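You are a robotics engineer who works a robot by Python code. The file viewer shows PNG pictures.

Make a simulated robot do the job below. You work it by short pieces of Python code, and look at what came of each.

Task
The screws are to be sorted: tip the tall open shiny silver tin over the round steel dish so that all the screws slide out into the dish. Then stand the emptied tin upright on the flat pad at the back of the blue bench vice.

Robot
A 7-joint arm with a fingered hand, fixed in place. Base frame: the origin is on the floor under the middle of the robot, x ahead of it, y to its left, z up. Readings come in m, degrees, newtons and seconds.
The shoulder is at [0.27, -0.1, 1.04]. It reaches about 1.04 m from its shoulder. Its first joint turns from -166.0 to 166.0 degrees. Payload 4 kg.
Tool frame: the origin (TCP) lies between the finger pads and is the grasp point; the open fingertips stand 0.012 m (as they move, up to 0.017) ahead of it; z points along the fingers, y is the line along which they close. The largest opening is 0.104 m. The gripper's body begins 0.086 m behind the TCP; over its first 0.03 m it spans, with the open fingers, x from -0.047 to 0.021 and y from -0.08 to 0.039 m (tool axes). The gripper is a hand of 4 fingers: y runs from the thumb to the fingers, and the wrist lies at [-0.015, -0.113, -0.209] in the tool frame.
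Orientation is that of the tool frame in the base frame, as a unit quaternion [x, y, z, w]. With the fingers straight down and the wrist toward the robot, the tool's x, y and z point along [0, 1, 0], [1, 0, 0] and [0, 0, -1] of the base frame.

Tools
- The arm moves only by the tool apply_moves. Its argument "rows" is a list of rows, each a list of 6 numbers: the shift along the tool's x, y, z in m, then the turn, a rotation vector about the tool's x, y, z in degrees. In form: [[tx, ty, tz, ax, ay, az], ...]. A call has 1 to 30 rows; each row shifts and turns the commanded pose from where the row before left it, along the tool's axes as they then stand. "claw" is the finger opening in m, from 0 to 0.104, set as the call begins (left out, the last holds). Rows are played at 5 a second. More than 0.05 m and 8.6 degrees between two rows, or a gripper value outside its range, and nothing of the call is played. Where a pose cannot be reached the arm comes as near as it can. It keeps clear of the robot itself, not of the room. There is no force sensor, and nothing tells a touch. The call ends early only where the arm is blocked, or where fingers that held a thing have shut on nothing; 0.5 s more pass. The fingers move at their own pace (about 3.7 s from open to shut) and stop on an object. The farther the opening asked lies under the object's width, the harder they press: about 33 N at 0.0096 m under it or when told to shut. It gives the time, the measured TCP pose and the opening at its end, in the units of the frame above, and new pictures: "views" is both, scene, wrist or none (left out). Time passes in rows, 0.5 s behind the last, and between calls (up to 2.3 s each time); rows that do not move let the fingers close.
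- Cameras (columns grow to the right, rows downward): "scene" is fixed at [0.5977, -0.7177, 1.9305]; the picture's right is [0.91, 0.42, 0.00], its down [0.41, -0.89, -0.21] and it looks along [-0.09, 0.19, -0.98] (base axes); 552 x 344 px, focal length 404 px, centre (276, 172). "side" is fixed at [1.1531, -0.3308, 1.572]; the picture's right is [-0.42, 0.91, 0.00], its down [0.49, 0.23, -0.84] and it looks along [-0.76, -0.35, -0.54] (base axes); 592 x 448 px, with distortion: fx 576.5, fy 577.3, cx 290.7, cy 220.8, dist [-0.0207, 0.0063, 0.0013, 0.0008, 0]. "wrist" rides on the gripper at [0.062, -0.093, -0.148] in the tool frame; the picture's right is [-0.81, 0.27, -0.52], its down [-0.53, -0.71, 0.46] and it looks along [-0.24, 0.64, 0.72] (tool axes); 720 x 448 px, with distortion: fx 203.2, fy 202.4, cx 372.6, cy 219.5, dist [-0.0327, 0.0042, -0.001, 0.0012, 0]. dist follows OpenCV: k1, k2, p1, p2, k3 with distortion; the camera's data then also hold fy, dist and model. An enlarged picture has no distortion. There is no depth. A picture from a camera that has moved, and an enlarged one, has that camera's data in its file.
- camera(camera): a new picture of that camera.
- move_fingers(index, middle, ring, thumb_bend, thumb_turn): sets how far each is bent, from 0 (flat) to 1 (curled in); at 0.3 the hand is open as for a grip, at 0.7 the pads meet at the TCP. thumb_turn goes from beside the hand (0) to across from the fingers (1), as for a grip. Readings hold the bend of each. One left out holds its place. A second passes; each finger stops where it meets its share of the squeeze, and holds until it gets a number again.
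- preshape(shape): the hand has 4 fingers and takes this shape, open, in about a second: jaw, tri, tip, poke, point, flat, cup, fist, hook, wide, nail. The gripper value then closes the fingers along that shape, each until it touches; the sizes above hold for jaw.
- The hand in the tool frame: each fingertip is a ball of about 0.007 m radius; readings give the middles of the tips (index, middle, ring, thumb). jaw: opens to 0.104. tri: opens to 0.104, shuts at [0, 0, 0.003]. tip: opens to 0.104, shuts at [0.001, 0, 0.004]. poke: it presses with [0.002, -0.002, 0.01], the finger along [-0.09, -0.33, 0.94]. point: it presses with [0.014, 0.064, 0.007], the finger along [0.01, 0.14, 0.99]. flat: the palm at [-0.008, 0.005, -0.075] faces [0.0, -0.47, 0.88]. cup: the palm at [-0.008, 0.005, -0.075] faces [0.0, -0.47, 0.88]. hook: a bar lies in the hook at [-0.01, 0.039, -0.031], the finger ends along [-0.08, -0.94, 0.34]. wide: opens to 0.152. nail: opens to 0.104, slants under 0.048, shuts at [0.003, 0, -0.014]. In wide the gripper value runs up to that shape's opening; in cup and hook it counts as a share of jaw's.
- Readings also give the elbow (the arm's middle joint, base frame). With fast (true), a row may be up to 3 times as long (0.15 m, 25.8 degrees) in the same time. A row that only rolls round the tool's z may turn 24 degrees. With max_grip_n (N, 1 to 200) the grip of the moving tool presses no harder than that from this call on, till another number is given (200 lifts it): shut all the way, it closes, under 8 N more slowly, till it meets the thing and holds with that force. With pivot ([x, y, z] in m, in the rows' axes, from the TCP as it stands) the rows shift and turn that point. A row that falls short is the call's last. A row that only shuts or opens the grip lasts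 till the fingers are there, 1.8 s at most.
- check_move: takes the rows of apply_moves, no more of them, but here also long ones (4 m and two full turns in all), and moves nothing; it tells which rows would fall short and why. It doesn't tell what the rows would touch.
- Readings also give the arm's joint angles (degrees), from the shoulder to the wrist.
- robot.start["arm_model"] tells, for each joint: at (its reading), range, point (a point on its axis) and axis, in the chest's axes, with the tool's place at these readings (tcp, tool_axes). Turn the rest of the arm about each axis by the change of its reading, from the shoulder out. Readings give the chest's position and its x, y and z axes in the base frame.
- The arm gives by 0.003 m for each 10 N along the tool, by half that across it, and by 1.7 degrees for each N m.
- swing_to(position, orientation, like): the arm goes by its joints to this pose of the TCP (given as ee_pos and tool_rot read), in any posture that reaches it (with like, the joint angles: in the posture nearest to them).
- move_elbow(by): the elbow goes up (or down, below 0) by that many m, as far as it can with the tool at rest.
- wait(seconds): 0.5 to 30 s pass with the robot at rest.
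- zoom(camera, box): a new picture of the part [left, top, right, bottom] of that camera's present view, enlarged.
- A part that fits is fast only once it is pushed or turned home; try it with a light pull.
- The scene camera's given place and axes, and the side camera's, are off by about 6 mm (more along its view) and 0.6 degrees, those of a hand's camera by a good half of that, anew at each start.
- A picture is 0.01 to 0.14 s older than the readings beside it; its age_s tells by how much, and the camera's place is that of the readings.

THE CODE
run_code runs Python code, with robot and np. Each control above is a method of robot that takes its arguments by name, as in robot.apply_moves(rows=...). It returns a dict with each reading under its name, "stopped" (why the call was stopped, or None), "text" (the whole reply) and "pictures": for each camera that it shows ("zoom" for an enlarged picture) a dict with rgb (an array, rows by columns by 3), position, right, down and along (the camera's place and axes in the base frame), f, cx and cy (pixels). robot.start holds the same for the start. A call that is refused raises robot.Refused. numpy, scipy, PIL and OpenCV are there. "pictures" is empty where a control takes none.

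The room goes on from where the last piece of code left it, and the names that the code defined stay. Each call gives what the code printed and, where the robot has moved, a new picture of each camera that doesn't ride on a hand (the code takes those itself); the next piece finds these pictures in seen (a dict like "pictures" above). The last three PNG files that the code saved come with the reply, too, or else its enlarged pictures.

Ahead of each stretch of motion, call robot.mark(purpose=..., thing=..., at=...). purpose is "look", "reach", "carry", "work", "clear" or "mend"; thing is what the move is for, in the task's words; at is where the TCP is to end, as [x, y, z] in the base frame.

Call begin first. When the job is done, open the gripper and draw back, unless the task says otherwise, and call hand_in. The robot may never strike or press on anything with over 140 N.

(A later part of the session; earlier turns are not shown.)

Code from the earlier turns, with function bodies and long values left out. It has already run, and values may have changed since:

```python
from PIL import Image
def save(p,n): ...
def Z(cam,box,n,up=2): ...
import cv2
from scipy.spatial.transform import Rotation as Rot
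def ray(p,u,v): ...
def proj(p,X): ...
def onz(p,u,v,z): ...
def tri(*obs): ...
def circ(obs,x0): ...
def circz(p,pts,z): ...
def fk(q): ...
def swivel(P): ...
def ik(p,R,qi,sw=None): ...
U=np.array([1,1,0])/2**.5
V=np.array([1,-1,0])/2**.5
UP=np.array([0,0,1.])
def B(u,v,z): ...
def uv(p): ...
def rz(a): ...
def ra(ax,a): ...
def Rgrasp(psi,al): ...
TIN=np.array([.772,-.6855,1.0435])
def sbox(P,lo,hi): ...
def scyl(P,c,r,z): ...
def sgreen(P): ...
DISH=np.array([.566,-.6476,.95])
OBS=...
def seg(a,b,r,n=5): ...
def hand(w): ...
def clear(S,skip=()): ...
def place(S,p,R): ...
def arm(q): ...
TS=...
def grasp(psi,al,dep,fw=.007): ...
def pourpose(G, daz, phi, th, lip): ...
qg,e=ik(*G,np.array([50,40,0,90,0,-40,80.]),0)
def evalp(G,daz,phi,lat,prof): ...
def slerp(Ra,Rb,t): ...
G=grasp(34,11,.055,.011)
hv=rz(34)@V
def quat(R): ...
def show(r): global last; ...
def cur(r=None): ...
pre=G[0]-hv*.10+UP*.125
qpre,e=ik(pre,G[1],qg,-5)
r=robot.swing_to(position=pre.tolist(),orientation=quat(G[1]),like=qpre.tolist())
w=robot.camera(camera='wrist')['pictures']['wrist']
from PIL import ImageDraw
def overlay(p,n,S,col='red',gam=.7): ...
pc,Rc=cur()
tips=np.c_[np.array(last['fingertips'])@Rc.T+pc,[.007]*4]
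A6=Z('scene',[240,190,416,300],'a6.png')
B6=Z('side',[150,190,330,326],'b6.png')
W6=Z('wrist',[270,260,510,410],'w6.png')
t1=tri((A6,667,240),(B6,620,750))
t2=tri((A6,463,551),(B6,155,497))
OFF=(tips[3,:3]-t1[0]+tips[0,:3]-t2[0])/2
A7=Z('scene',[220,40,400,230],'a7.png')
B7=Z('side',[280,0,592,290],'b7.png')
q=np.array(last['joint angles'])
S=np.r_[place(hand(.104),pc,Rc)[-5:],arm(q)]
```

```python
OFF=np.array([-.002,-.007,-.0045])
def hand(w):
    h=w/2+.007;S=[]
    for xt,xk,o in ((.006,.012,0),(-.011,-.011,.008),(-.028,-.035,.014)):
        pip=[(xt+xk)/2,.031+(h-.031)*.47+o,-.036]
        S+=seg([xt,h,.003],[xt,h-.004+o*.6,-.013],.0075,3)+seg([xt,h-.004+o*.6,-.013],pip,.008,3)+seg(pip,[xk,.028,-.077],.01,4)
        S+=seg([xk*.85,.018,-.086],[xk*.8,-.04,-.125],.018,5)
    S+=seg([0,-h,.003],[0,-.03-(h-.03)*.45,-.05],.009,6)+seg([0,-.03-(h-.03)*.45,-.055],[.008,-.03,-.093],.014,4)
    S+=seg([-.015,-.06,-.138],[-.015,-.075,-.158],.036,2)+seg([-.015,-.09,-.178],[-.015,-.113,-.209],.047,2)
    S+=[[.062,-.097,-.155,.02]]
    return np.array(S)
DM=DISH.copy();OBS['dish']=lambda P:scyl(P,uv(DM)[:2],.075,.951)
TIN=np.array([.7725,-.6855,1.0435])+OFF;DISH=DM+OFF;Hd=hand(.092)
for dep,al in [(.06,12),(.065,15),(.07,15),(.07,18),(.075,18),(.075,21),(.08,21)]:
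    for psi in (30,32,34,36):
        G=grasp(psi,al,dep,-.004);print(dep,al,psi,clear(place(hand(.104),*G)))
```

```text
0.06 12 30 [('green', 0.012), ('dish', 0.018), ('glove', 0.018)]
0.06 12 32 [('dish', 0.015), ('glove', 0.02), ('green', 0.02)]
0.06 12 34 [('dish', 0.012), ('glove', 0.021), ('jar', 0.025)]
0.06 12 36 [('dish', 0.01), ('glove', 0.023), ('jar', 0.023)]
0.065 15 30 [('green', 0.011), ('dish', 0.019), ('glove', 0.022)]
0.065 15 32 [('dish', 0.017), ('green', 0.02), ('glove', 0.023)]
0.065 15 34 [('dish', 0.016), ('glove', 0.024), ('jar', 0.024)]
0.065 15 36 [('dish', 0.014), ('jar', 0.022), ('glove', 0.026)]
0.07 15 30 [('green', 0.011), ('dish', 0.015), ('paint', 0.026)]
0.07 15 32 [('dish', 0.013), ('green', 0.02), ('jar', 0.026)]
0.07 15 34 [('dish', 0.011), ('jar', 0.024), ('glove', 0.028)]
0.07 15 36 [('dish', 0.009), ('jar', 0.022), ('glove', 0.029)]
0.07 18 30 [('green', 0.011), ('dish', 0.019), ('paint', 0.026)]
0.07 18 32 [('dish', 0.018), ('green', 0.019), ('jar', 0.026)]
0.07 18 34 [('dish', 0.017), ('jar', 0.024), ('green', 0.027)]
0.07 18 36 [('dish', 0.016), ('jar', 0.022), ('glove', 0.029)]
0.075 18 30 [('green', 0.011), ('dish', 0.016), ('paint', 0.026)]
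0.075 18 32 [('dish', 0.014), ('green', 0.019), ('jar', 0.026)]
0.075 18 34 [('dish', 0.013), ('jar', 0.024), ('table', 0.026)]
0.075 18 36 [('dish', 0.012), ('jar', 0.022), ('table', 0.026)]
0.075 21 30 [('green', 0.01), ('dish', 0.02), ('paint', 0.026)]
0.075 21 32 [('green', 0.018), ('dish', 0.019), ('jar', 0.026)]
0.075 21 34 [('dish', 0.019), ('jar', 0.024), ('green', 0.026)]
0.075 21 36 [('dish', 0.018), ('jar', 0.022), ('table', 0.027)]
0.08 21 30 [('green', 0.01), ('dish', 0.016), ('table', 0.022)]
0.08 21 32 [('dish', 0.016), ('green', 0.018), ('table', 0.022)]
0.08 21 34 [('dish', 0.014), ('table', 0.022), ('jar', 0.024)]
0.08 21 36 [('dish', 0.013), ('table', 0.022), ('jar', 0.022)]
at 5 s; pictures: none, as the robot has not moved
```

```python
from scipy.interpolate import PchipInterpolator
from scipy.spatial.transform import RotationSpline
def torows(poses,start):
    p,R=start;rows=[]
    for p2,R2 in poses:
        rows.append([*(R.T@(p2-p)),*np.degrees(Rot.from_matrix(R.T@R2).as_rotvec())]);p,R=p2,R2
    return [[float(x) for x in r] for r in rows]
def ease(n,a=.25,b=.25):
    t=(np.arange(n)+.5)/n;v=np.minimum(1,np.minimum(t/a if a else 1,(1-t)/b if b else 1));s=np.cumsum(v*np.ones(n));return s/s[-1]
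def bez(P,t):
    P=[np.array(x) for x in P]
    while len(P)>1:P=[a+(b-a)*t for a,b in zip(P,P[1:])]
    return P[0]
G=grasp(33.5,16,.068,-.004);hv=rz(33.5)@V
pc,Rc=cur();near=G[0]-hv*.035+UP*.014
path=[(bez([pc,G[0]-hv*.075+UP*.04,near],t),slerp(Rc,G[1],t)) for t in ease(10)]
for p,R in path:print(uv(p),clear(place(hand(.104),p,R)))
print(robot.check_move(rows=torows(path+[G],(pc,Rc)))['text'])
for daz,phi in [(-175,-5),(-165,-5),(-160,-10),(-165,5)]:
 for sw in (-5,):
  d=rz(daz)@V;print('--',daz,phi,sw)
  lip=DISH-d*.03;lip[2]=1.0
  c,Rt,p1,R1=pourpose(G,daz,phi,85,lip);p0=G[0]+B(-.02,-.02,.11);q=qg
  L=[(p0+(p1-p0)*t,slerp(G[1],R1,t)) for t in (0,.25,.5,.75,1)]
  for th,z in [(105,.973),(125,.971),(135,.983),(142,.995)]:
    lip=DISH-d*.03;lip[2]=z;L.append(pourpose(G,daz,phi,th,lip)[2:])
  for p,R in L:
    q,e=ik(p,R,q,sw);Rt=R@G[1].T;c=p+Rt@(TIN-G[0])
    print(round(np.degrees(np.arccos(min(1,Rt[2,2])))),q.round(),clear(place(Hd,p,R))[:1],clear(place(TS,c,Rt))[:1],clear(arm(q))[:1])
  print(robot.check_move(rows=torows([G]+L,(pc,Rc)))['text'])
```

```text
[0.0115 0.9567 1.1082] [('slope', 0.055), ('step', 0.056), ('jaw', 0.066)]
[0.0117 0.9589 1.0928] [('step', 0.045), ('slope', 0.05), ('pad', 0.061)]
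[0.0127 0.9631 1.0692] [('step', 0.031), ('pad', 0.046), ('slope', 0.046)]
[0.0145 0.9681 1.0484] [('step', 0.024), ('pad', 0.038), ('slope', 0.049)]
[0.017  0.9738 1.0301] [('step', 0.023), ('pad', 0.033), ('dish', 0.055)]
[0.0203 0.9802 1.0145] [('step', 0.028), ('pad', 0.031), ('dish', 0.041)]
[0.0244 0.9873 1.0016] [('dish', 0.03), ('pad', 0.032), ('step', 0.036)]
[0.0292 0.9952 0.9913] [('dish', 0.021), ('pad', 0.037), ('step', 0.045)]
[0.0325 1.0002 0.9864] [('dish', 0.017), ('pad', 0.04), ('green', 0.042)]
[0.0336 1.002  0.985 ] [('dish', 0.016), ('green', 0.041), ('pad', 0.041)]
every row is in reach
fingertips at the last pose, as now bent (base frame): [[0.76, -0.75, 0.976], [0.756, -0.751, 0.96], [0.748, -0.749, 0.945], [0.781, -0.635, 0.971]]
-- -175 -5 -5
0 [ 49.  31. -10. 109. -14. -38.  95.] [('glove', 0.048)] [('jar', 0.026)] [('step', 0.085)]
27 [ 62.  37.  -8.  99. -57. -56.  93.] [('pad', 0.042)] [('jar', 0.04)] [('pad', 0.048)]
53 [ 68.  44.  -7.  78. -91. -70.  87.] [('jar', 0.063)] [('jar', 0.051)] [('jaw', 0.063)]
73 [  68.   51.   -6.   55. -118.  -84.   76.] [('jar', 0.069)] [('jar', 0.056)] [('jaw', 0.048)]
85 [  64.   52.   -6.   46. -143.  -91.   55.] [('dish', 0.083)] [('dish', 0.046)] [('jaw', 0.056)]
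105 [  66.   39.   -8.   75. -128.  -70.   28.] [('dish', 0.073)] [('dish', 0.027)] [('jaw', 0.076)]
125 [  68.   31.   -9.   94. -107.  -63.   -3.] [('pad', 0.062)] [('pad', 0.018)] [('jaw', 0.086)]
135 [ 69.  29. -10. 101. -97. -65. -18.] [('step', 0.042)] [('pad', 0.014)] [('jaw', 0.09)]
142 [ 70.  28. -10. 105. -91. -68. -27.] [('step', 0.029)] [('pad', 0.015)] [('slope', 0.07)]
every row is in reach
fingertips at the last pose, as now bent (base frame): [[0.633, -0.637, 1.066], [0.64, -0.641, 1.082], [0.642, -0.642, 1.099], [0.553, -0.722, 1.079]]
-- -165 -5 -5
0 [ 49.  31. -10. 109. -14. -38.  95.] [('glove', 0.048)] [('jar', 0.026)] [('step', 0.085)]
28 [ 62.  38.  -8.  98. -57. -59.  91.] [('pad', 0.035)] [('jar', 0.035)] [('pad', 0.04)]
55 [ 68.  46.  -7.  75. -91. -75.  85.] [('jar', 0.059)] [('jar', 0.04)] [('jaw', 0.059)]
75 [  68.   54.   -6.   50. -118.  -91.   73.] [('jar', 0.07)] [('jar', 0.046)] [('jaw', 0.043)]
85 [  63.   54.   -6.   42. -144.  -97.   49.] [('dish', 0.083)] [('dish', 0.046)] [('jaw', 0.056)]
105 [  65.   41.   -7.   71. -131.  -77.   23.] [('dish', 0.073)] [('dish', 0.027)] [('jaw', 0.073)]
125 [  69.   34.   -9.   89. -112.  -72.   -5.] [('pad', 0.062)] [('pad', 0.02)] [('jaw', 0.079)]
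135 [  71.   32.   -9.   95. -103.  -74.  -18.] [('pad', 0.051)] [('pad', 0.018)] [('jaw', 0.082)]
142 [ 72.  31.  -9.  99. -98. -77. -26.] [('step', 0.043)] [('pad', 0.019)] [('jaw', 0.082)]
every row is in reach
fingertips at the last pose, as now bent (base frame): [[0.629, -0.626, 1.066], [0.636, -0.628, 1.082], [0.639, -0.629, 1.099], [0.565, -0.723, 1.079]]
-- -160 -10 -5
0 [ 49.  31. -10. 109. -14. -38.  95.] [('glove', 0.048)] [('jar', 0.026)] [('step', 0.085)]
30 [ 62.  38.  -8.  98. -59. -60.  91.] [('pad', 0.036)] [('jar', 0.034)] [('pad', 0.041)]
56 [ 68.  47.  -7.  74. -94. -76.  84.] [('jar', 0.057)] [('jar', 0.037)] [('jaw', 0.059)]
77 [  67.   54.   -6.   49. -121.  -92.   71.] [('jar', 0.072)] [('jar', 0.044)] [('jaw', 0.046)]
85 [  61.   52.   -6.   46. -149.  -94.   44.] [('dish', 0.079)] [('dish', 0.046)] [('jaw', 0.067)]
105 [  64.   40.   -8.   72. -134.  -75.   20.] [('dish', 0.069)] [('dish', 0.027)] [('jaw', 0.078)]
125 [  68.   33.   -9.   90. -114.  -70.   -8.] [('pad', 0.062)] [('pad', 0.021)] [('jaw', 0.083)]
135 [  70.   31.   -9.   96. -105.  -73.  -20.] [('pad', 0.055)] [('pad', 0.019)] [('jaw', 0.084)]
142 [ 71.  30. -10.  99. -99. -76. -28.] [('step', 0.046)] [('pad', 0.021)] [('jaw', 0.084)]
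every row is in reach
fingertips at the last pose, as now bent (base frame): [[0.629, -0.623, 1.063], [0.637, -0.624, 1.078], [0.64, -0.624, 1.096], [0.567, -0.72, 1.082]]
-- -165 5 -5
0 [ 49.  31. -10. 109. -14. -38.  95.] [('glove', 0.048)] [('jar', 0.026)] [('step', 0.085)]
27 [ 62.  39.  -8.  99. -54. -61.  91.] [('pad', 0.026)] [('jar', 0.033)] [('pad', 0.029)]
53 [ 69.  48.  -7.  77. -86. -78.  83.] [('pad', 0.056)] [('jar', 0.038)] [('jaw', 0.055)]
73 [  69.   56.   -6.   50. -111.  -94.   74.] [('dish', 0.068)] [('jar', 0.046)] [('jaw', 0.032)]
85 [  66.   60.   -6.   33. -135. -105.   53.] [('dish', 0.085)] [('dish', 0.046)] [('jaw', 0.032)]
105 [  68.   46.   -7.   64. -126.  -87.   24.] [('dish', 0.076)] [('dish', 0.027)] [('jaw', 0.06)]
125 [  71.   40.   -8.   82. -112.  -83.   -2.] [('pad', 0.054)] [('pad', 0.02)] [('jaw', 0.066)]
135 [  73.   37.   -8.   88. -105.  -85.  -14.] [('pad', 0.046)] [('pad', 0.018)] [('jaw', 0.068)]
142 [  74.   36.   -8.   91. -101.  -87.  -22.] [('pad', 0.042)] [('pad', 0.019)] [('jaw', 0.069)]
every row is in reach
fingertips at the last pose, as now bent (base frame): [[0.622, -0.622, 1.073], [0.629, -0.625, 1.088], [0.631, -0.627, 1.105], [0.572, -0.728, 1.073]]
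at 5 s; pictures: scene, side
```

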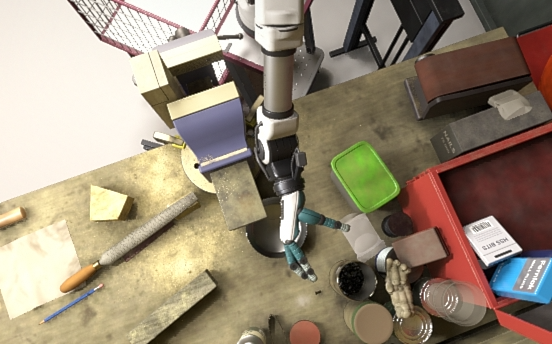

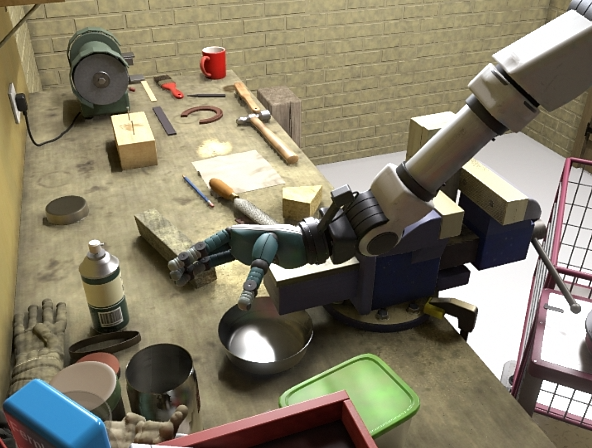

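```python
CMD=(pre.copy(),Rgrasp(34,11))
def go(poses,**k):
    global CMD
    r=robot.apply_moves(rows=torows(poses,CMD),**k);CMD=poses[-1];show(r)
    p,R=cur();print('err',p-CMD[0],np.degrees(Rot.from_matrix(R@CMD[1].T).as_rotvec()));return r
path=[(bez([pc,G[0]-hv*.065+UP*.045,near],t),slerp(Rc,G[1],t)) for t in ease(10)]
robot.mark(purpose='reach',thing='tall open shiny silver tin',at=G[0].tolist())
r=go(path)
pc,Rc=cur();tips=np.c_[np.array(last['fingertips'])@Rc.T+pc,[.007]*4];tm=tips.copy();tm[:,:3]-=OFF
A6=Z('scene',[255,205,415,320],'a6.png');B6=Z('side',[90,260,340,448],'b6.png');W6=Z('wrist',[260,160,520,380],'w6.png')
overlay(A6,'a6.png',np.r_[tm,place(TS[:36]*[1.066,1.066,1,1],TIN-OFF-UP*.055,np.eye(3))]);overlay(B6,'b6.png',tm)
overlay(W6,'w6.png',np.r_[tips,place(TS[:36],TIN,np.eye(3)),place(TS[-36:],TIN,np.eye(3))])
```

```text
{'stopped': None, 't': 7.0, 'ee_pos': [0.733, -0.6848, 0.9837], 'tool_rot': [0.794, -0.078, 0.6, 0.061], 'width': 0.104, 'joint angles': [48.6, 40.2, -10.6, 111.9, -11.2, -50.7, 92.5], 'elbow': [0.4642, -0.3318, 1.3417], 'bend': [0.3, 0.3, 0.3, 0.3, 0.97]} swivel -7
err [ 0.0007 -0.0001 -0.0013] [-0.2178 -0.1324  0.1377]
a6.png (1104, 688) 2414.0 199.0 -197.4
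b6.png (1184, 900) 2718.6 951.4 -179.0
w6.png (1440, 900) 803.4 649.0 239.4
at 7 s; pictures: scene, side, a6.png, b6.png, w6.png
```

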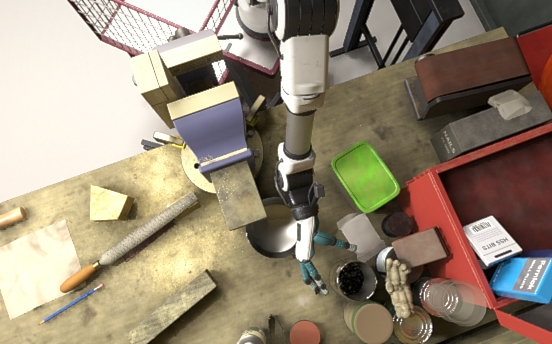

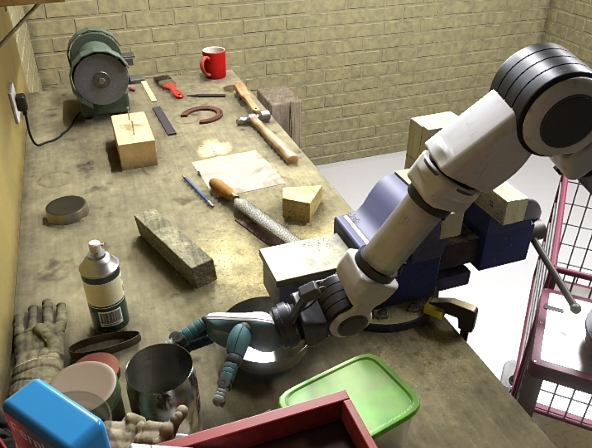

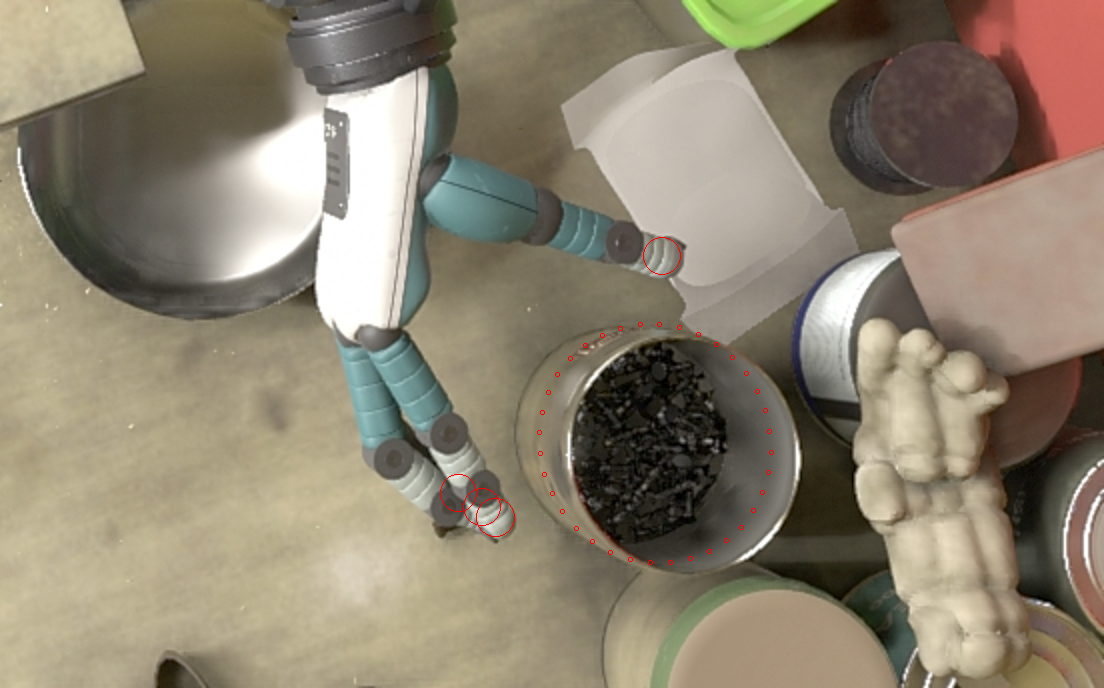

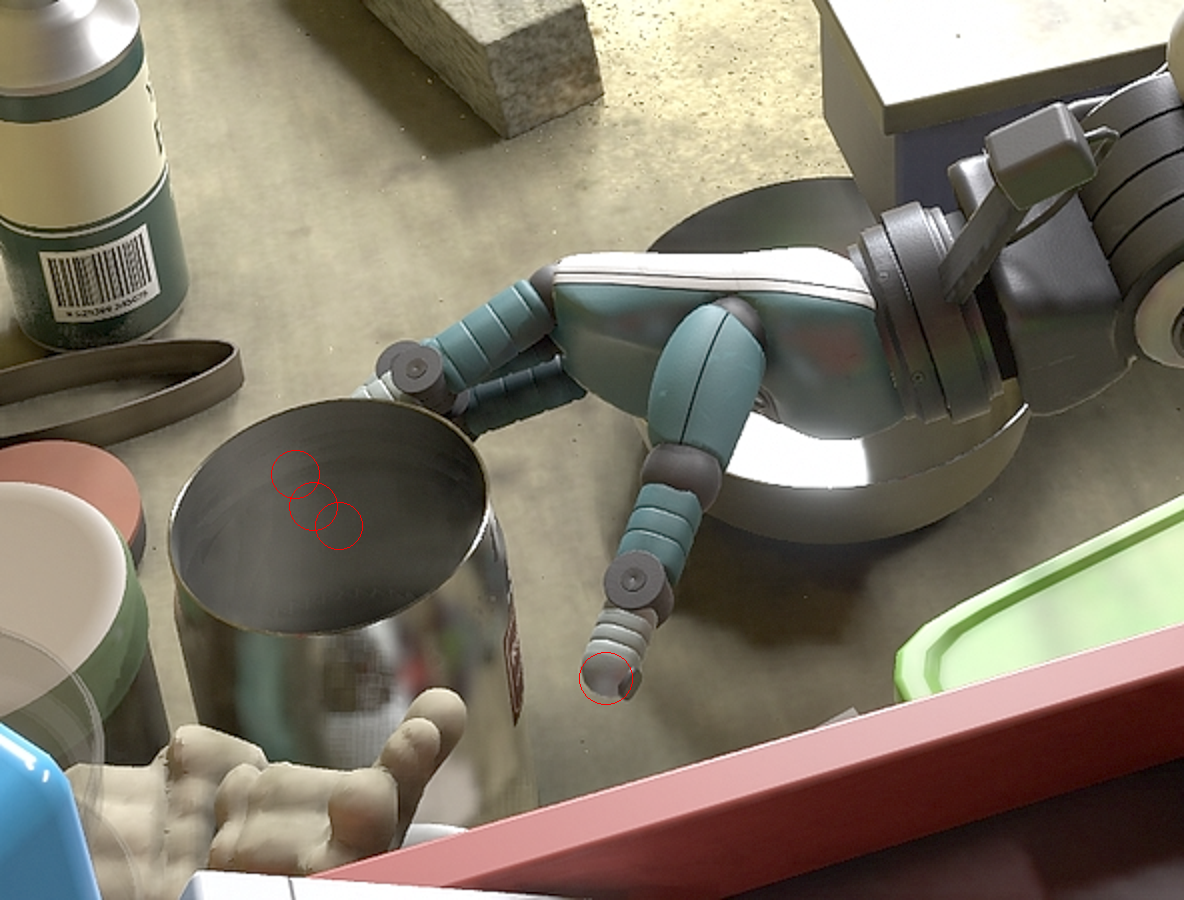

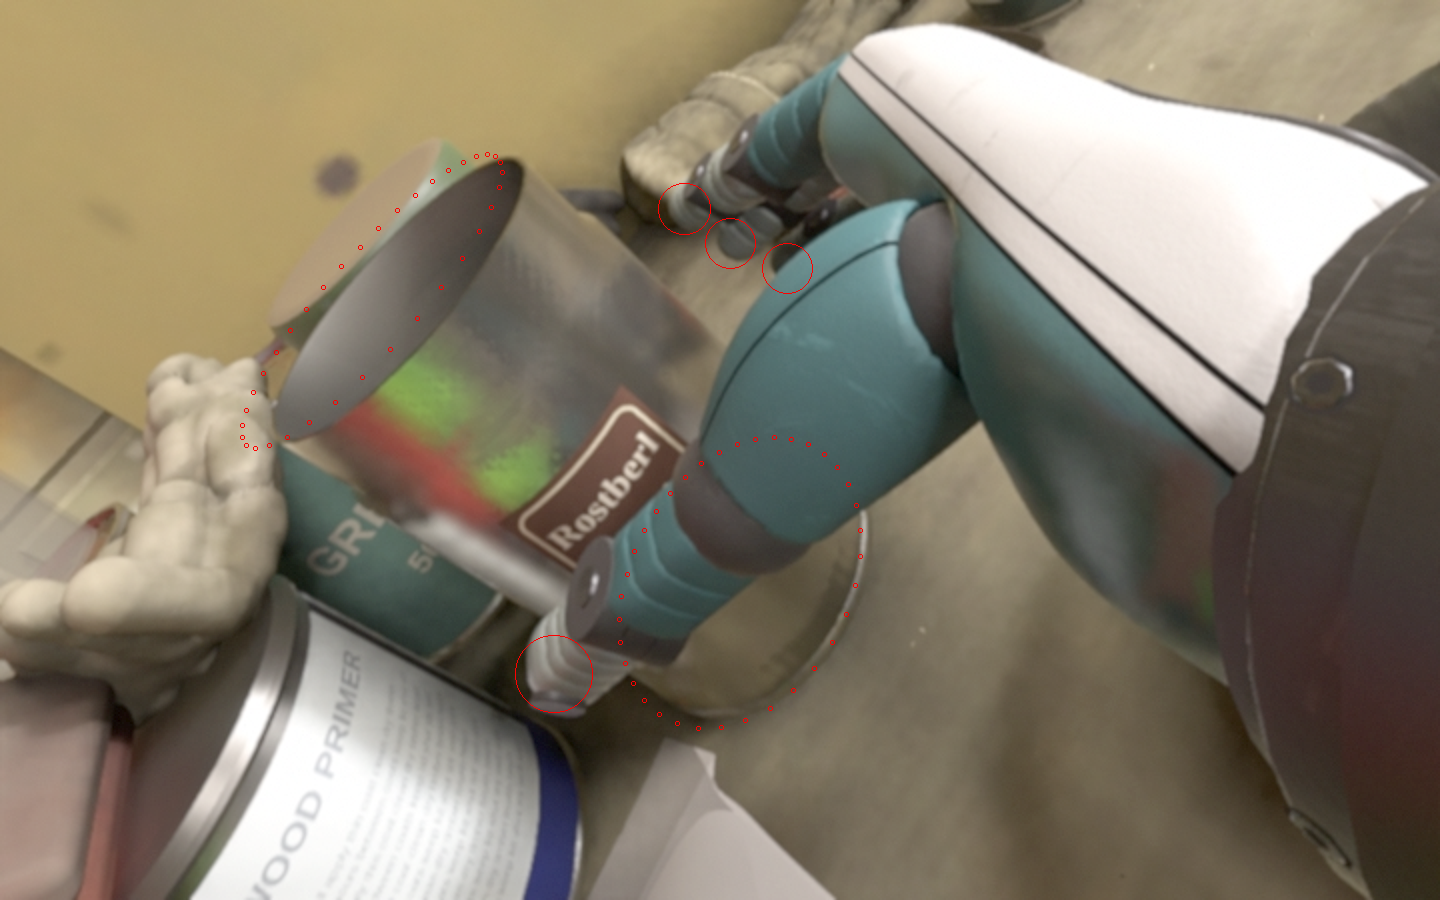

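```python
G=(G[0]+hv*.001+UP*.001,G[1])
p0=CMD[0]
r=go([(p0+(G[0]-p0)*t,G[1]) for t in ease(5,.3,.5)])
r=go([G]*4,claw=0.0);print(r['fingertips'])
pc,Rc=cur();tips=np.c_[np.array(last['fingertips'])@Rc.T+pc,[.007]*4];tm=tips.copy();tm[:,:3]-=OFF
A6=Z('scene',[295,230,415,320],'a6.png');B6=Z('side',[90,300,290,448],'b6.png');W6=Z('wrist',[260,160,520,380],'w6.png')
overlay(A6,'a6.png',np.r_[tm,place(TS[:36],TIN-OFF,np.eye(3))]);overlay(B6,'b6.png',np.r_[tm,place(TS[:36],TIN-OFF,np.eye(3))])
```

```text
{'stopped': None, 't': 8.2, 'ee_pos': [0.7674, -0.6921, 0.9724], 'tool_rot': [0.794, -0.078, 0.6, 0.06], 'width': 0.104, 'joint angles': [46.6, 43.5, -10.0, 107.1, -7.9, -48.6, 91.1], 'elbow': [0.4852, -0.3366, 1.3192], 'bend': [0.3, 0.3, 0.3, 0.3, 0.97]} swivel -7
err [-0.0002 -0.0002  0.0004] [-0.1267 -0.1416  0.2063]
{'stopped': None, 't': 10.2, 'ee_pos': [0.7671, -0.6922, 0.9729], 'tool_rot': [0.794, -0.077, 0.599, 0.062], 'width': 0.0772, 'joint angles': [46.6, 43.5, -10.0, 107.1, -7.8, -48.7, 91.0], 'elbow': [0.4846, -0.3391, 1.323], 'bend': [0.4, 0.39, 0.4, 0.45, 0.98]} swivel -7
err [-0.0005 -0.0003  0.0009] [-0.3685 -0.0253  0.1533]
[[0.006, 0.0456, 0.0041], [-0.0112, 0.0473, 0.0046], [-0.0269, 0.0459, -0.0004], [0.0012, -0.0453, 0.0032]]
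a6.png (1104, 688) 3084.6 -52.0 -443.4
b6.png (1184, 900) 3395.4 1188.2 -453.4
w6.png (1440, 900) 803.4 649.0 239.4
at 10 s; pictures: scene, side, w6.png, a6.png, b6.png
```

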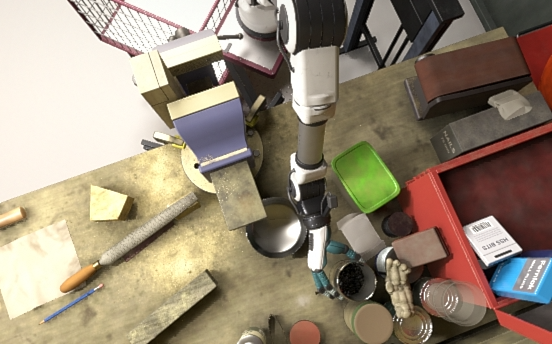

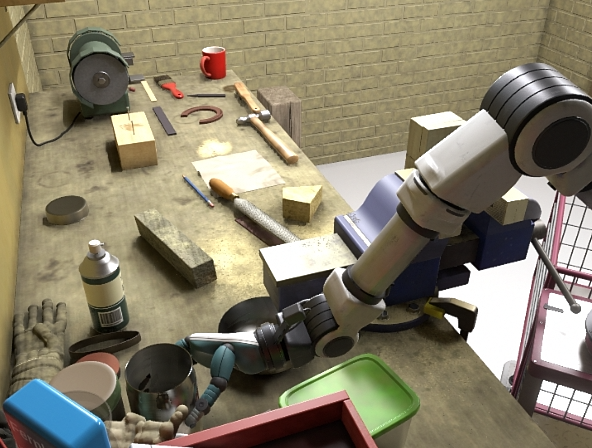

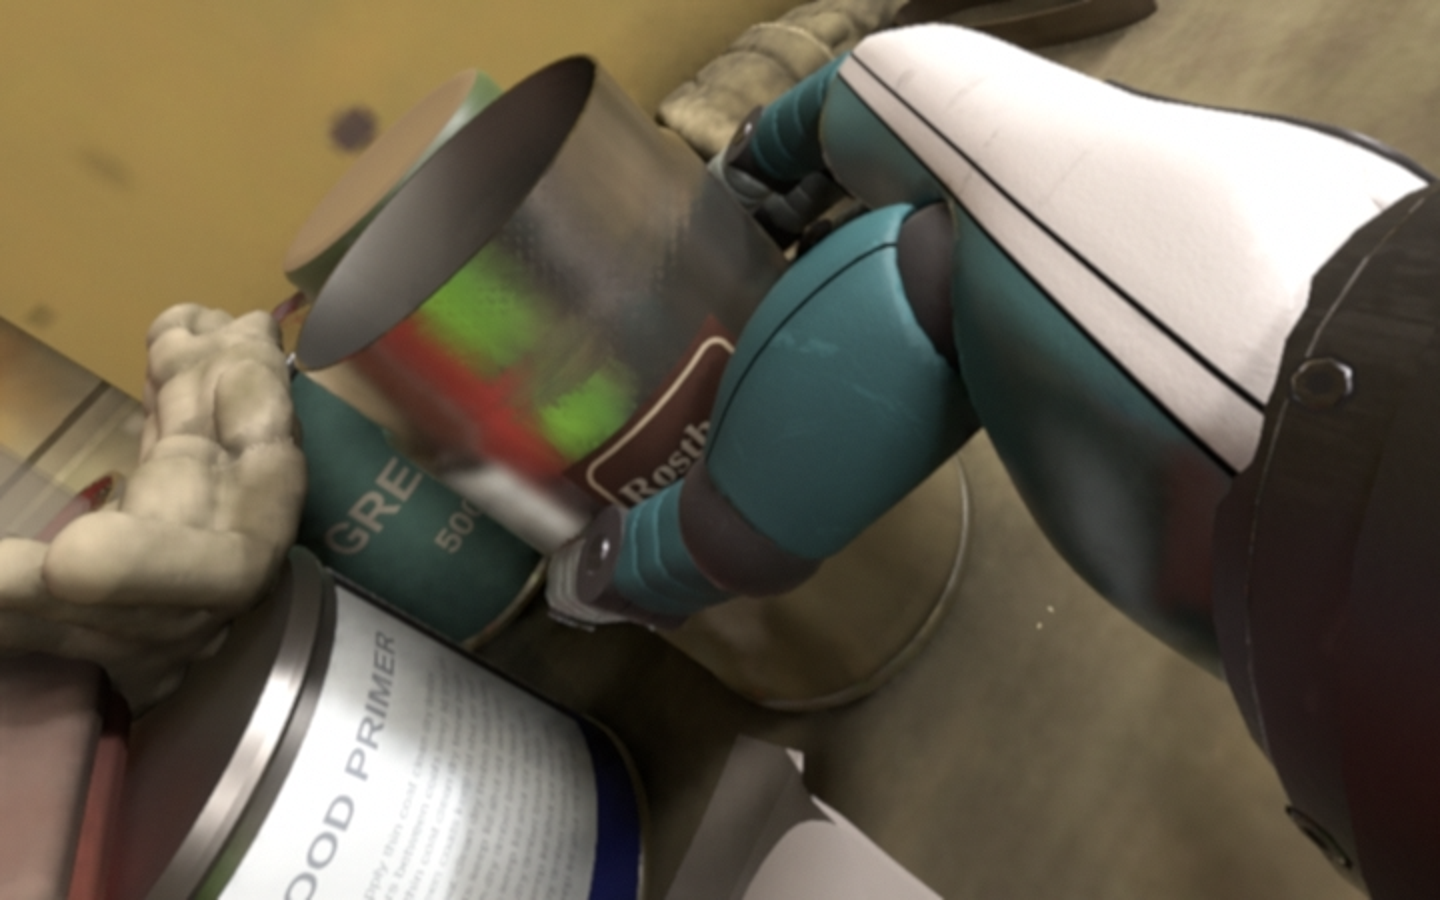

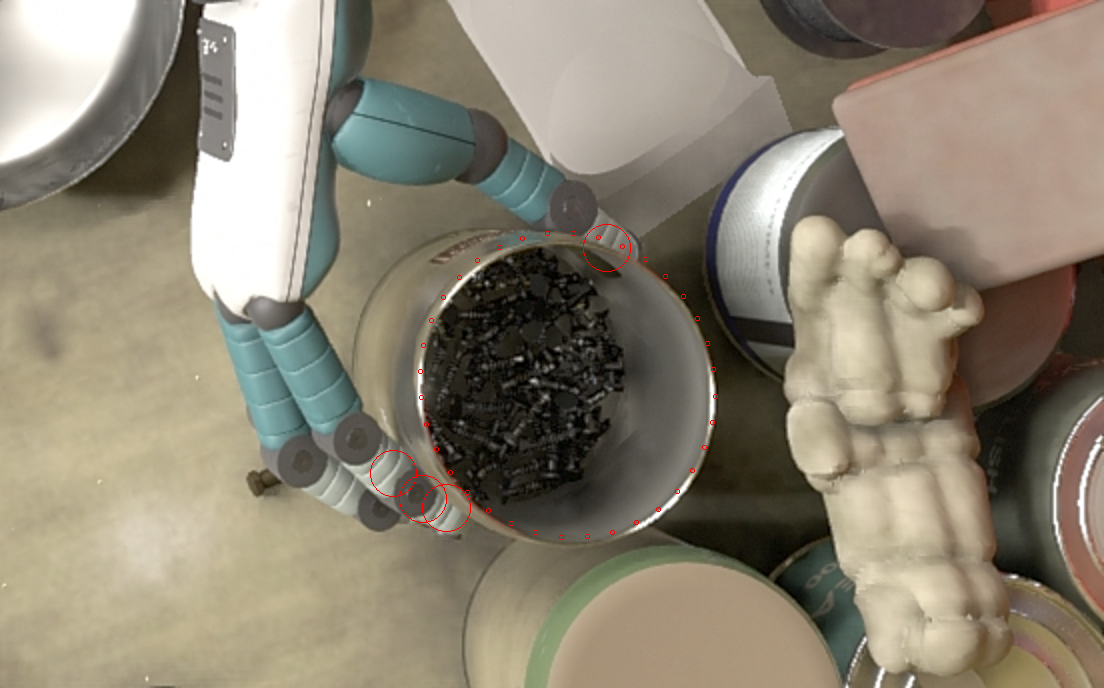

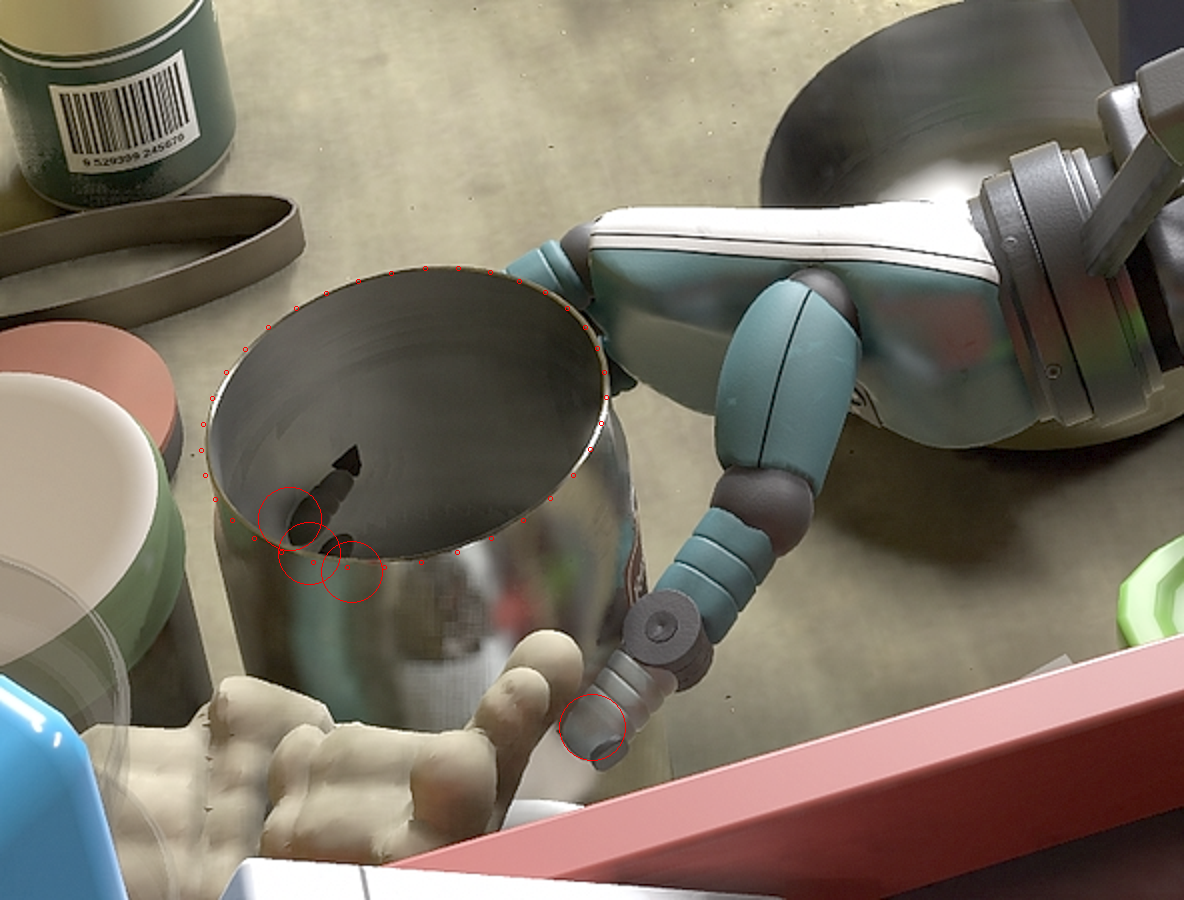

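```python
WREF=W6;Hd=hand(.078)
DAZ,PHI=-163,-8;d=rz(DAZ)@V
def PP(th,z,bk=.03):
    lip=DISH-d*bk;lip[2]=z;return pourpose(G,DAZ,PHI,th,lip)[2:]
def tinpose(p,R):
    Rt=R@G[1].T;return p+Rt@(TIN-G[0]),Rt
def report(L,step=1,sw=-7):
    q=np.array(last['joint angles'])
    for p,R in L[::step]+[L[-1]]:
        q,e=ik(p,R,q,sw);c,Rt=tinpose(p,R)
        print(uv(p),round(np.degrees(np.arccos(min(1,Rt[2,2])))),q.round(),clear(place(Hd,p,R))[:1],clear(place(TS,c,Rt))[:2],clear(arm(q))[:1])
pl=G[0]+B(-.018,-.022,.10)
path=[(bez([G[0],G[0]+B(-.004,-.010,.035),pl],t),G[1]) for t in ease(8,.35,.25)]
report(path)
robot.mark(purpose='carry',thing='tall open shiny silver tin',at=PP(80,1.0)[0].tolist())
r=go(path);print(r['fingertips'])
def wcmp(n):
    W=Z('wrist',[260,160,520,380],n)
    e=cv2.Canny(cv2.GaussianBlur(WREF['rgb'],(5,5),0),30,70);im=W['rgb'].copy();im[e>0]=[255,0,0];Image.fromarray(im).save(n);return W
W7=wcmp('w7.png')
```

```text
[0.0532 1.0314 0.9743] 0 [ 46.  43. -10. 107.  -8. -48.  91.] [('dish', 0.019)] [('table', 0.002), ('jar', 0.005)] [('green', 0.023)]
[0.0523 1.0294 0.9814] 0 [ 46.  42. -10. 107.  -8. -47.  91.] [('dish', 0.024)] [('jar', 0.007), ('table', 0.009)] [('green', 0.026)]
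[0.0504 1.0261 0.9945] 0 [ 46.  41. -11. 108.  -9. -46.  92.] [('glove', 0.027)] [('jar', 0.01), ('glove', 0.016)] [('green', 0.029)]
[0.0476 1.0223 1.011 ] 0 [ 46.  39. -11. 108. -10. -45.  93.] [('glove', 0.031)] [('jar', 0.014), ('glove', 0.02)] [('green', 0.037)]
[0.0442 1.0183 1.0294] 0 [ 46.  37. -12. 109. -11. -43.  94.] [('glove', 0.036)] [('jar', 0.018), ('glove', 0.025)] [('green', 0.048)]
[0.0402 1.0142 1.0498] 0 [ 46.  34. -12. 109. -12. -42.  95.] [('glove', 0.041)] [('jar', 0.023), ('glove', 0.031)] [('green', 0.063)]
[0.0367 1.0111 1.0663] 0 [ 46.  33. -13. 109. -14. -40.  96.] [('glove', 0.045)] [('jar', 0.026), ('glove', 0.035)] [('green', 0.077)]
[0.0355 1.01   1.072 ] 0 [ 46.  32. -13. 109. -14. -39.  96.] [('glove', 0.048)] [('jar', 0.028), ('glove', 0.037)] [('step', 0.081)]
[0.0355 1.01   1.072 ] 0 [ 46.  32. -13. 109. -14. -39.  96.] [('glove', 0.048)] [('jar', 0.028), ('glove', 0.037)] [('step', 0.081)]
{'stopped': None, 't': 12.1, 'ee_pos': [0.7388, -0.6905, 1.0711], 'tool_rot': [0.794, -0.078, 0.6, 0.06], 'width': 0.0774, 'joint angles': [49.5, 31.5, -9.1, 109.4, -13.8, -39.5, 93.9], 'elbow': [0.4296, -0.2976, 1.3809], 'bend': [0.4, 0.39, 0.4, 0.45, 0.99]} swivel -5
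err [-0.0005 -0.0014 -0.0009] [-0.1267 -0.1416  0.2063]
[[0.0051, 0.0451, 0.0036], [-0.0116, 0.0462, 0.0041], [-0.0269, 0.0459, -0.0004], [0.0, -0.045, 0.0031]]
w7.png (1440, 900) 803.4 649.0 239.4
at 12 s; pictures: scene, side, w7.png
```

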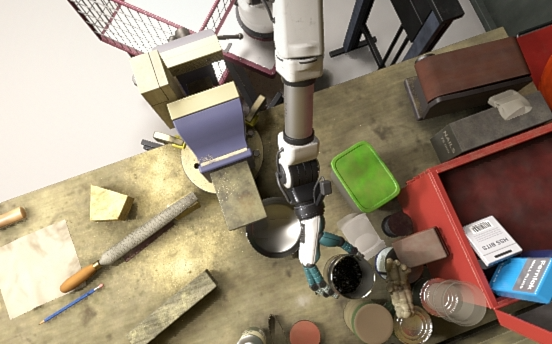

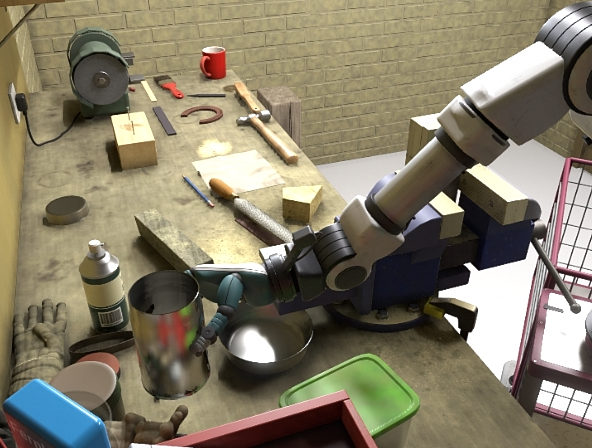

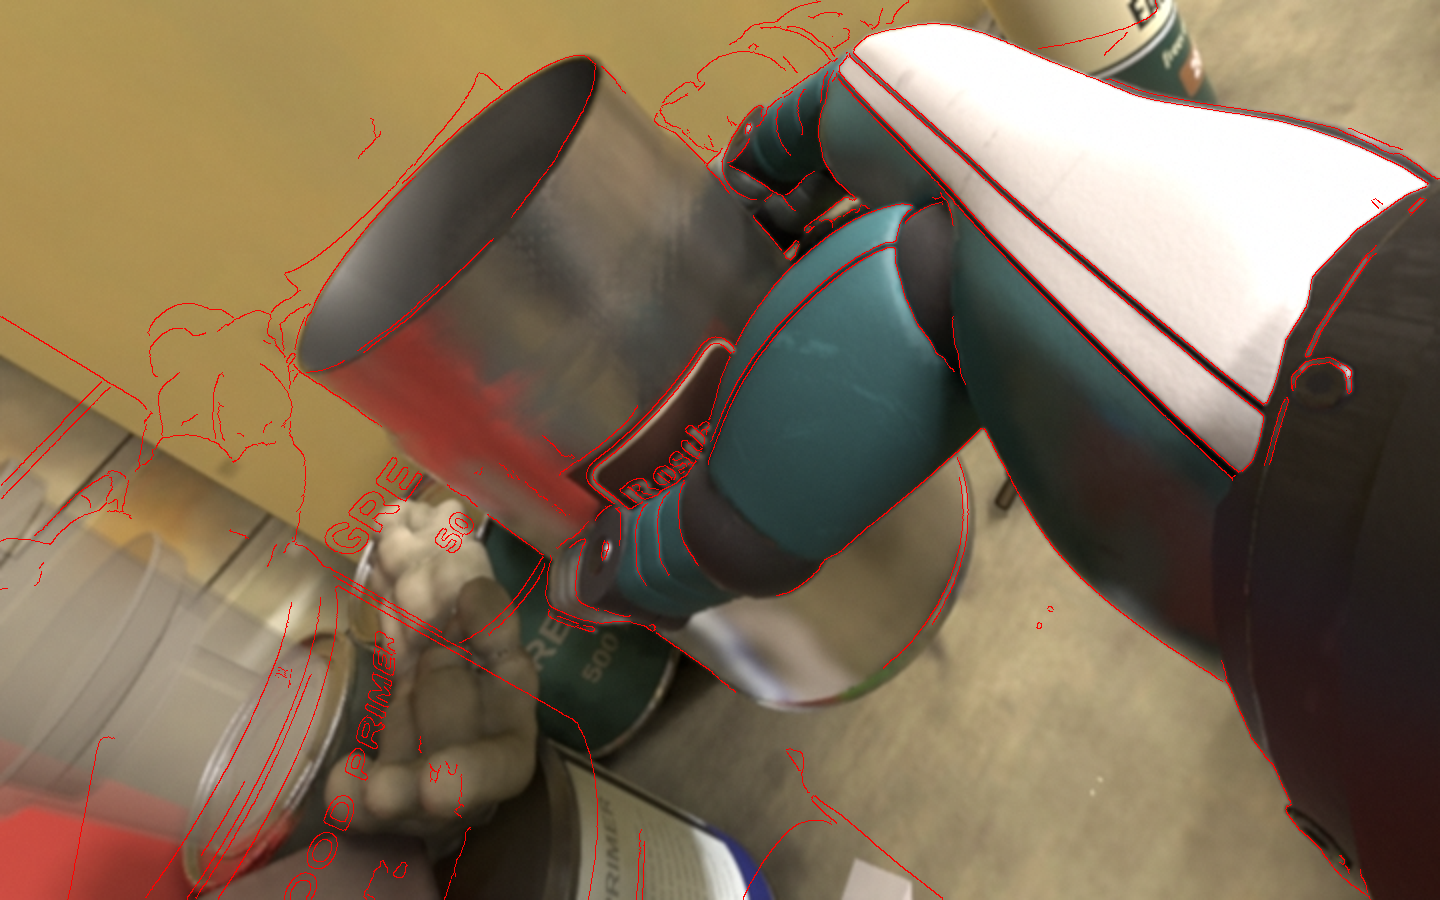

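```python
WREF=W7
def lipof(p,R):
    c,Rt=tinpose(p,R);a=Rt[:,2];g=-UP+a*a[2]
    th=np.degrees(np.arccos(min(1,a[2])))
    if np.linalg.norm(g)<1e-6:return c,th,0
    return c+.041*g/np.linalg.norm(g),th,np.degrees(np.arctan2(a@U,a@V))
def atlip(R,lip):return lip-lipof(np.zeros(3),R)[0]
R90=PP(90,.99)[1]
Rk=[G[1],slerp(G[1],R90,.25),slerp(G[1],PP(82,1)[1],.52),slerp(G[1],PP(84,1)[1],.76),rz(-5)@PP(90,1)[1],PP(108,1)[1],PP(125,1)[1],PP(142,1)[1]]
L0=DISH-d*.03
def LZ(z,du=0,dv=0):return np.array([L0[0],L0[1],z])+B(du,dv,0)
Pk=[pl,B(.008,.985,1.092),atlip(Rk[2],LZ(1.09,.018,.022)),atlip(Rk[3],LZ(1.05,.003,.004)),atlip(Rk[4],LZ(.997)),atlip(Rk[5],LZ(.970)),atlip(Rk[6],LZ(.968)),atlip(Rk[7],LZ(.990))]
sk=np.r_[0,np.cumsum([np.degrees(Rot.from_matrix(a.T@b).magnitude()) for a,b in zip(Rk,Rk[1:])])];print(sk)
RS=RotationSpline(sk,Rot.from_matrix(Rk));PS=PchipInterpolator(sk,np.array(Pk))
def PATH(s):return PS(s),RS(s).as_matrix()
L=[PATH(s) for s in np.linspace(0,sk[-1],23)]
report(L)
for s,(p,R) in zip(np.linspace(0,sk[-1],23),L):
    l,th,az=lipof(p,R);print(round(s),round(th),round(az),uv(l-DISH))
print(robot.check_move(rows=torows(L,CMD))['text'])
```

```text
[  0.      43.4981  90.4499 132.2174 171.2897 189.9657 206.9657 223.9657]
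[0.0355 1.01   1.072 ] 0 [ 46.  32. -13. 109. -14. -39.  96.] [('glove', 0.048)] [('jar', 0.028), ('glove', 0.037)] [('step', 0.081)]
[0.0307 1.0054 1.0791] 7 [ 49.  32. -13. 109. -25. -45.  96.] [('glove', 0.059)] [('jar', 0.031), ('glove', 0.046)] [('step', 0.064)]
[0.0248 0.9999 1.0852] 15 [ 53.  33. -13. 107. -35. -50.  95.] [('pad', 0.053)] [('jar', 0.036), ('glove', 0.057)] [('step', 0.056)]
[0.0179 0.9937 1.0897] 22 [ 56.  34. -13. 105. -45. -55.  93.] [('pad', 0.051)] [('jar', 0.042), ('glove', 0.067)] [('pad', 0.054)]
[0.0102 0.9869 1.0919] 29 [ 59.  35. -12. 101. -55. -59.  92.] [('pad', 0.055)] [('jar', 0.049), ('glove', 0.075)] [('pad', 0.059)]
[-0.0022  0.981   1.0919] 35 [ 63.  37. -12.  96. -65. -64.  92.] [('pad', 0.062)] [('jar', 0.058), ('dish', 0.078)] [('pad', 0.066)]
[-0.0256  0.9784  1.0912] 41 [ 67.  40. -11.  88. -76. -69.  92.] [('pad', 0.071)] [('jar', 0.072), ('dish', 0.076)] [('jaw', 0.071)]
[-0.0521  0.9781  1.0902] 46 [ 71.  44. -10.  77. -85. -75.  94.] [('pad', 0.087)] [('dish', 0.08), ('spray', 0.085)] [('jaw', 0.059)]
[-0.0733  0.9788  1.089 ] 51 [ 73.  49.  -9.  66. -93. -80.  95.] [('spray', 0.096)] [('spray', 0.066), ('dish', 0.089)] [('jaw', 0.043)]
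[-0.0807  0.9792  1.0876] 56 [ 74.  53.  -9.  57. -99. -86.  94.] [('spray', 0.097)] [('spray', 0.06), ('dish', 0.094)] [('jaw', 0.031)]
[-0.0791  0.978   1.0857] 61 [  74.   55.   -8.   49. -104.  -90.   91.] [('spray', 0.104)] [('spray', 0.062), ('pad', 0.09)] [('jaw', 0.025)]
[-0.0755  0.9754  1.0831] 67 [  73.   57.   -8.   43. -108.  -94.   88.] [('dish', 0.106)] [('spray', 0.066), ('pad', 0.081)] [('jaw', 0.019)]
[-0.0708  0.9722  1.0797] 71 [  72.   59.   -8.   38. -113.  -97.   83.] [('dish', 0.106)] [('pad', 0.072), ('spray', 0.072)] [('jaw', 0.016)]
[-0.066   0.9689  1.0756] 76 [  71.   60.   -8.   33. -120. -100.   78.] [('jar', 0.105)] [('pad', 0.064), ('jar', 0.079)] [('jaw', 0.016)]
[-0.0602  0.966   1.0684] 79 [  68.   60.   -8.   31. -127. -102.   72.] [('jar', 0.101)] [('pad', 0.058), ('jar', 0.074)] [('jaw', 0.024)]
[-0.053   0.9631  1.058 ] 81 [  65.   57.   -8.   36. -136. -100.   63.] [('jar', 0.1)] [('pad', 0.054), ('dish', 0.068)] [('jaw', 0.042)]
[-0.0458  0.9595  1.0475] 85 [  63.   52.   -9.   45. -141.  -93.   52.] [('dish', 0.091)] [('pad', 0.054), ('dish', 0.056)] [('jaw', 0.06)]
[-0.0402  0.9548  1.0399] 91 [  61.   47.   -9.   57. -141.  -85.   41.] [('dish', 0.079)] [('dish', 0.045), ('pad', 0.055)] [('jaw', 0.072)]
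[-0.0393  0.9454  1.0341] 101 [  62.   42.  -10.   68. -134.  -78.   27.] [('dish', 0.071)] [('dish', 0.031), ('pad', 0.054)] [('jaw', 0.077)]
[-0.0409  0.9346  1.0331] 112 [  64.   38.  -11.   79. -125.  -73.   11.] [('dish', 0.068)] [('dish', 0.021), ('pad', 0.035)] [('jaw', 0.08)]
[-0.0449  0.9227  1.0396] 122 [  65.   35.  -12.   87. -115.  -71.   -3.] [('pad', 0.061)] [('dish', 0.02), ('pad', 0.021)] [('jaw', 0.083)]
[-0.0488  0.9101  1.0508] 132 [  67.   33.  -13.   94. -105.  -72.  -17.] [('pad', 0.051)] [('pad', 0.014), ('dish', 0.027)] [('jaw', 0.084)]
[-0.053   0.8966  1.0699] 142 [ 69.  31. -13. 100. -97. -77. -29.] [('step', 0.04)] [('pad', 0.016), ('dish', 0.044)] [('slope', 0.079)]
[-0.053   0.8966  1.0699] 142 [ 69.  31. -13. 100. -97. -77. -29.] [('step', 0.04)] [('pad', 0.016), ('dish', 0.044)] [('slope', 0.079)]
0 0 0 [0.1012 0.1508 0.1935]
10 7 115 [0.1413 0.1252 0.1947]
20 15 118 [0.1408 0.1132 0.1939]
31 22 122 [0.1377 0.1003 0.1907]
41 29 126 [0.132  0.0868 0.1849]
51 35 130 [0.1197 0.0742 0.177 ]
61 41 134 [0.0946 0.0653 0.1688]
71 46 139 [0.0648 0.059  0.1605]
81 51 144 [0.0391 0.0544 0.1521]
92 56 149 [0.0261 0.0502 0.1435]
102 61 154 [0.0213 0.0455 0.1342]
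112 67 159 [0.0179 0.0406 0.1243]
122 71 165 [0.015  0.0361 0.1141]
132 76 170 [0.0117 0.0327 0.1044]
143 79 176 [0.009  0.0302 0.093 ]
153 81 -178 [0.008  0.0286 0.079 ]
163 85 -172 [0.0081 0.028  0.0639]
173 91 -167 [0.0089 0.0289 0.0489]
183 101 -164 [0.0085 0.0286 0.0327]
193 112 -163 [0.0091 0.0289 0.0221]
204 122 -163 [0.0088 0.0287 0.0215]
214 132 -163 [0.0088 0.0288 0.0278]
224 142 -163 [0.0088 0.0287 0.0445]
every row is in reach
fingertips at the last pose, as now bent (base frame): [[0.624, -0.635, 1.06], [0.63, -0.636, 1.075], [0.632, -0.637, 1.092], [0.573, -0.71, 1.073]]
at 12 s; pictures: scene, side
```

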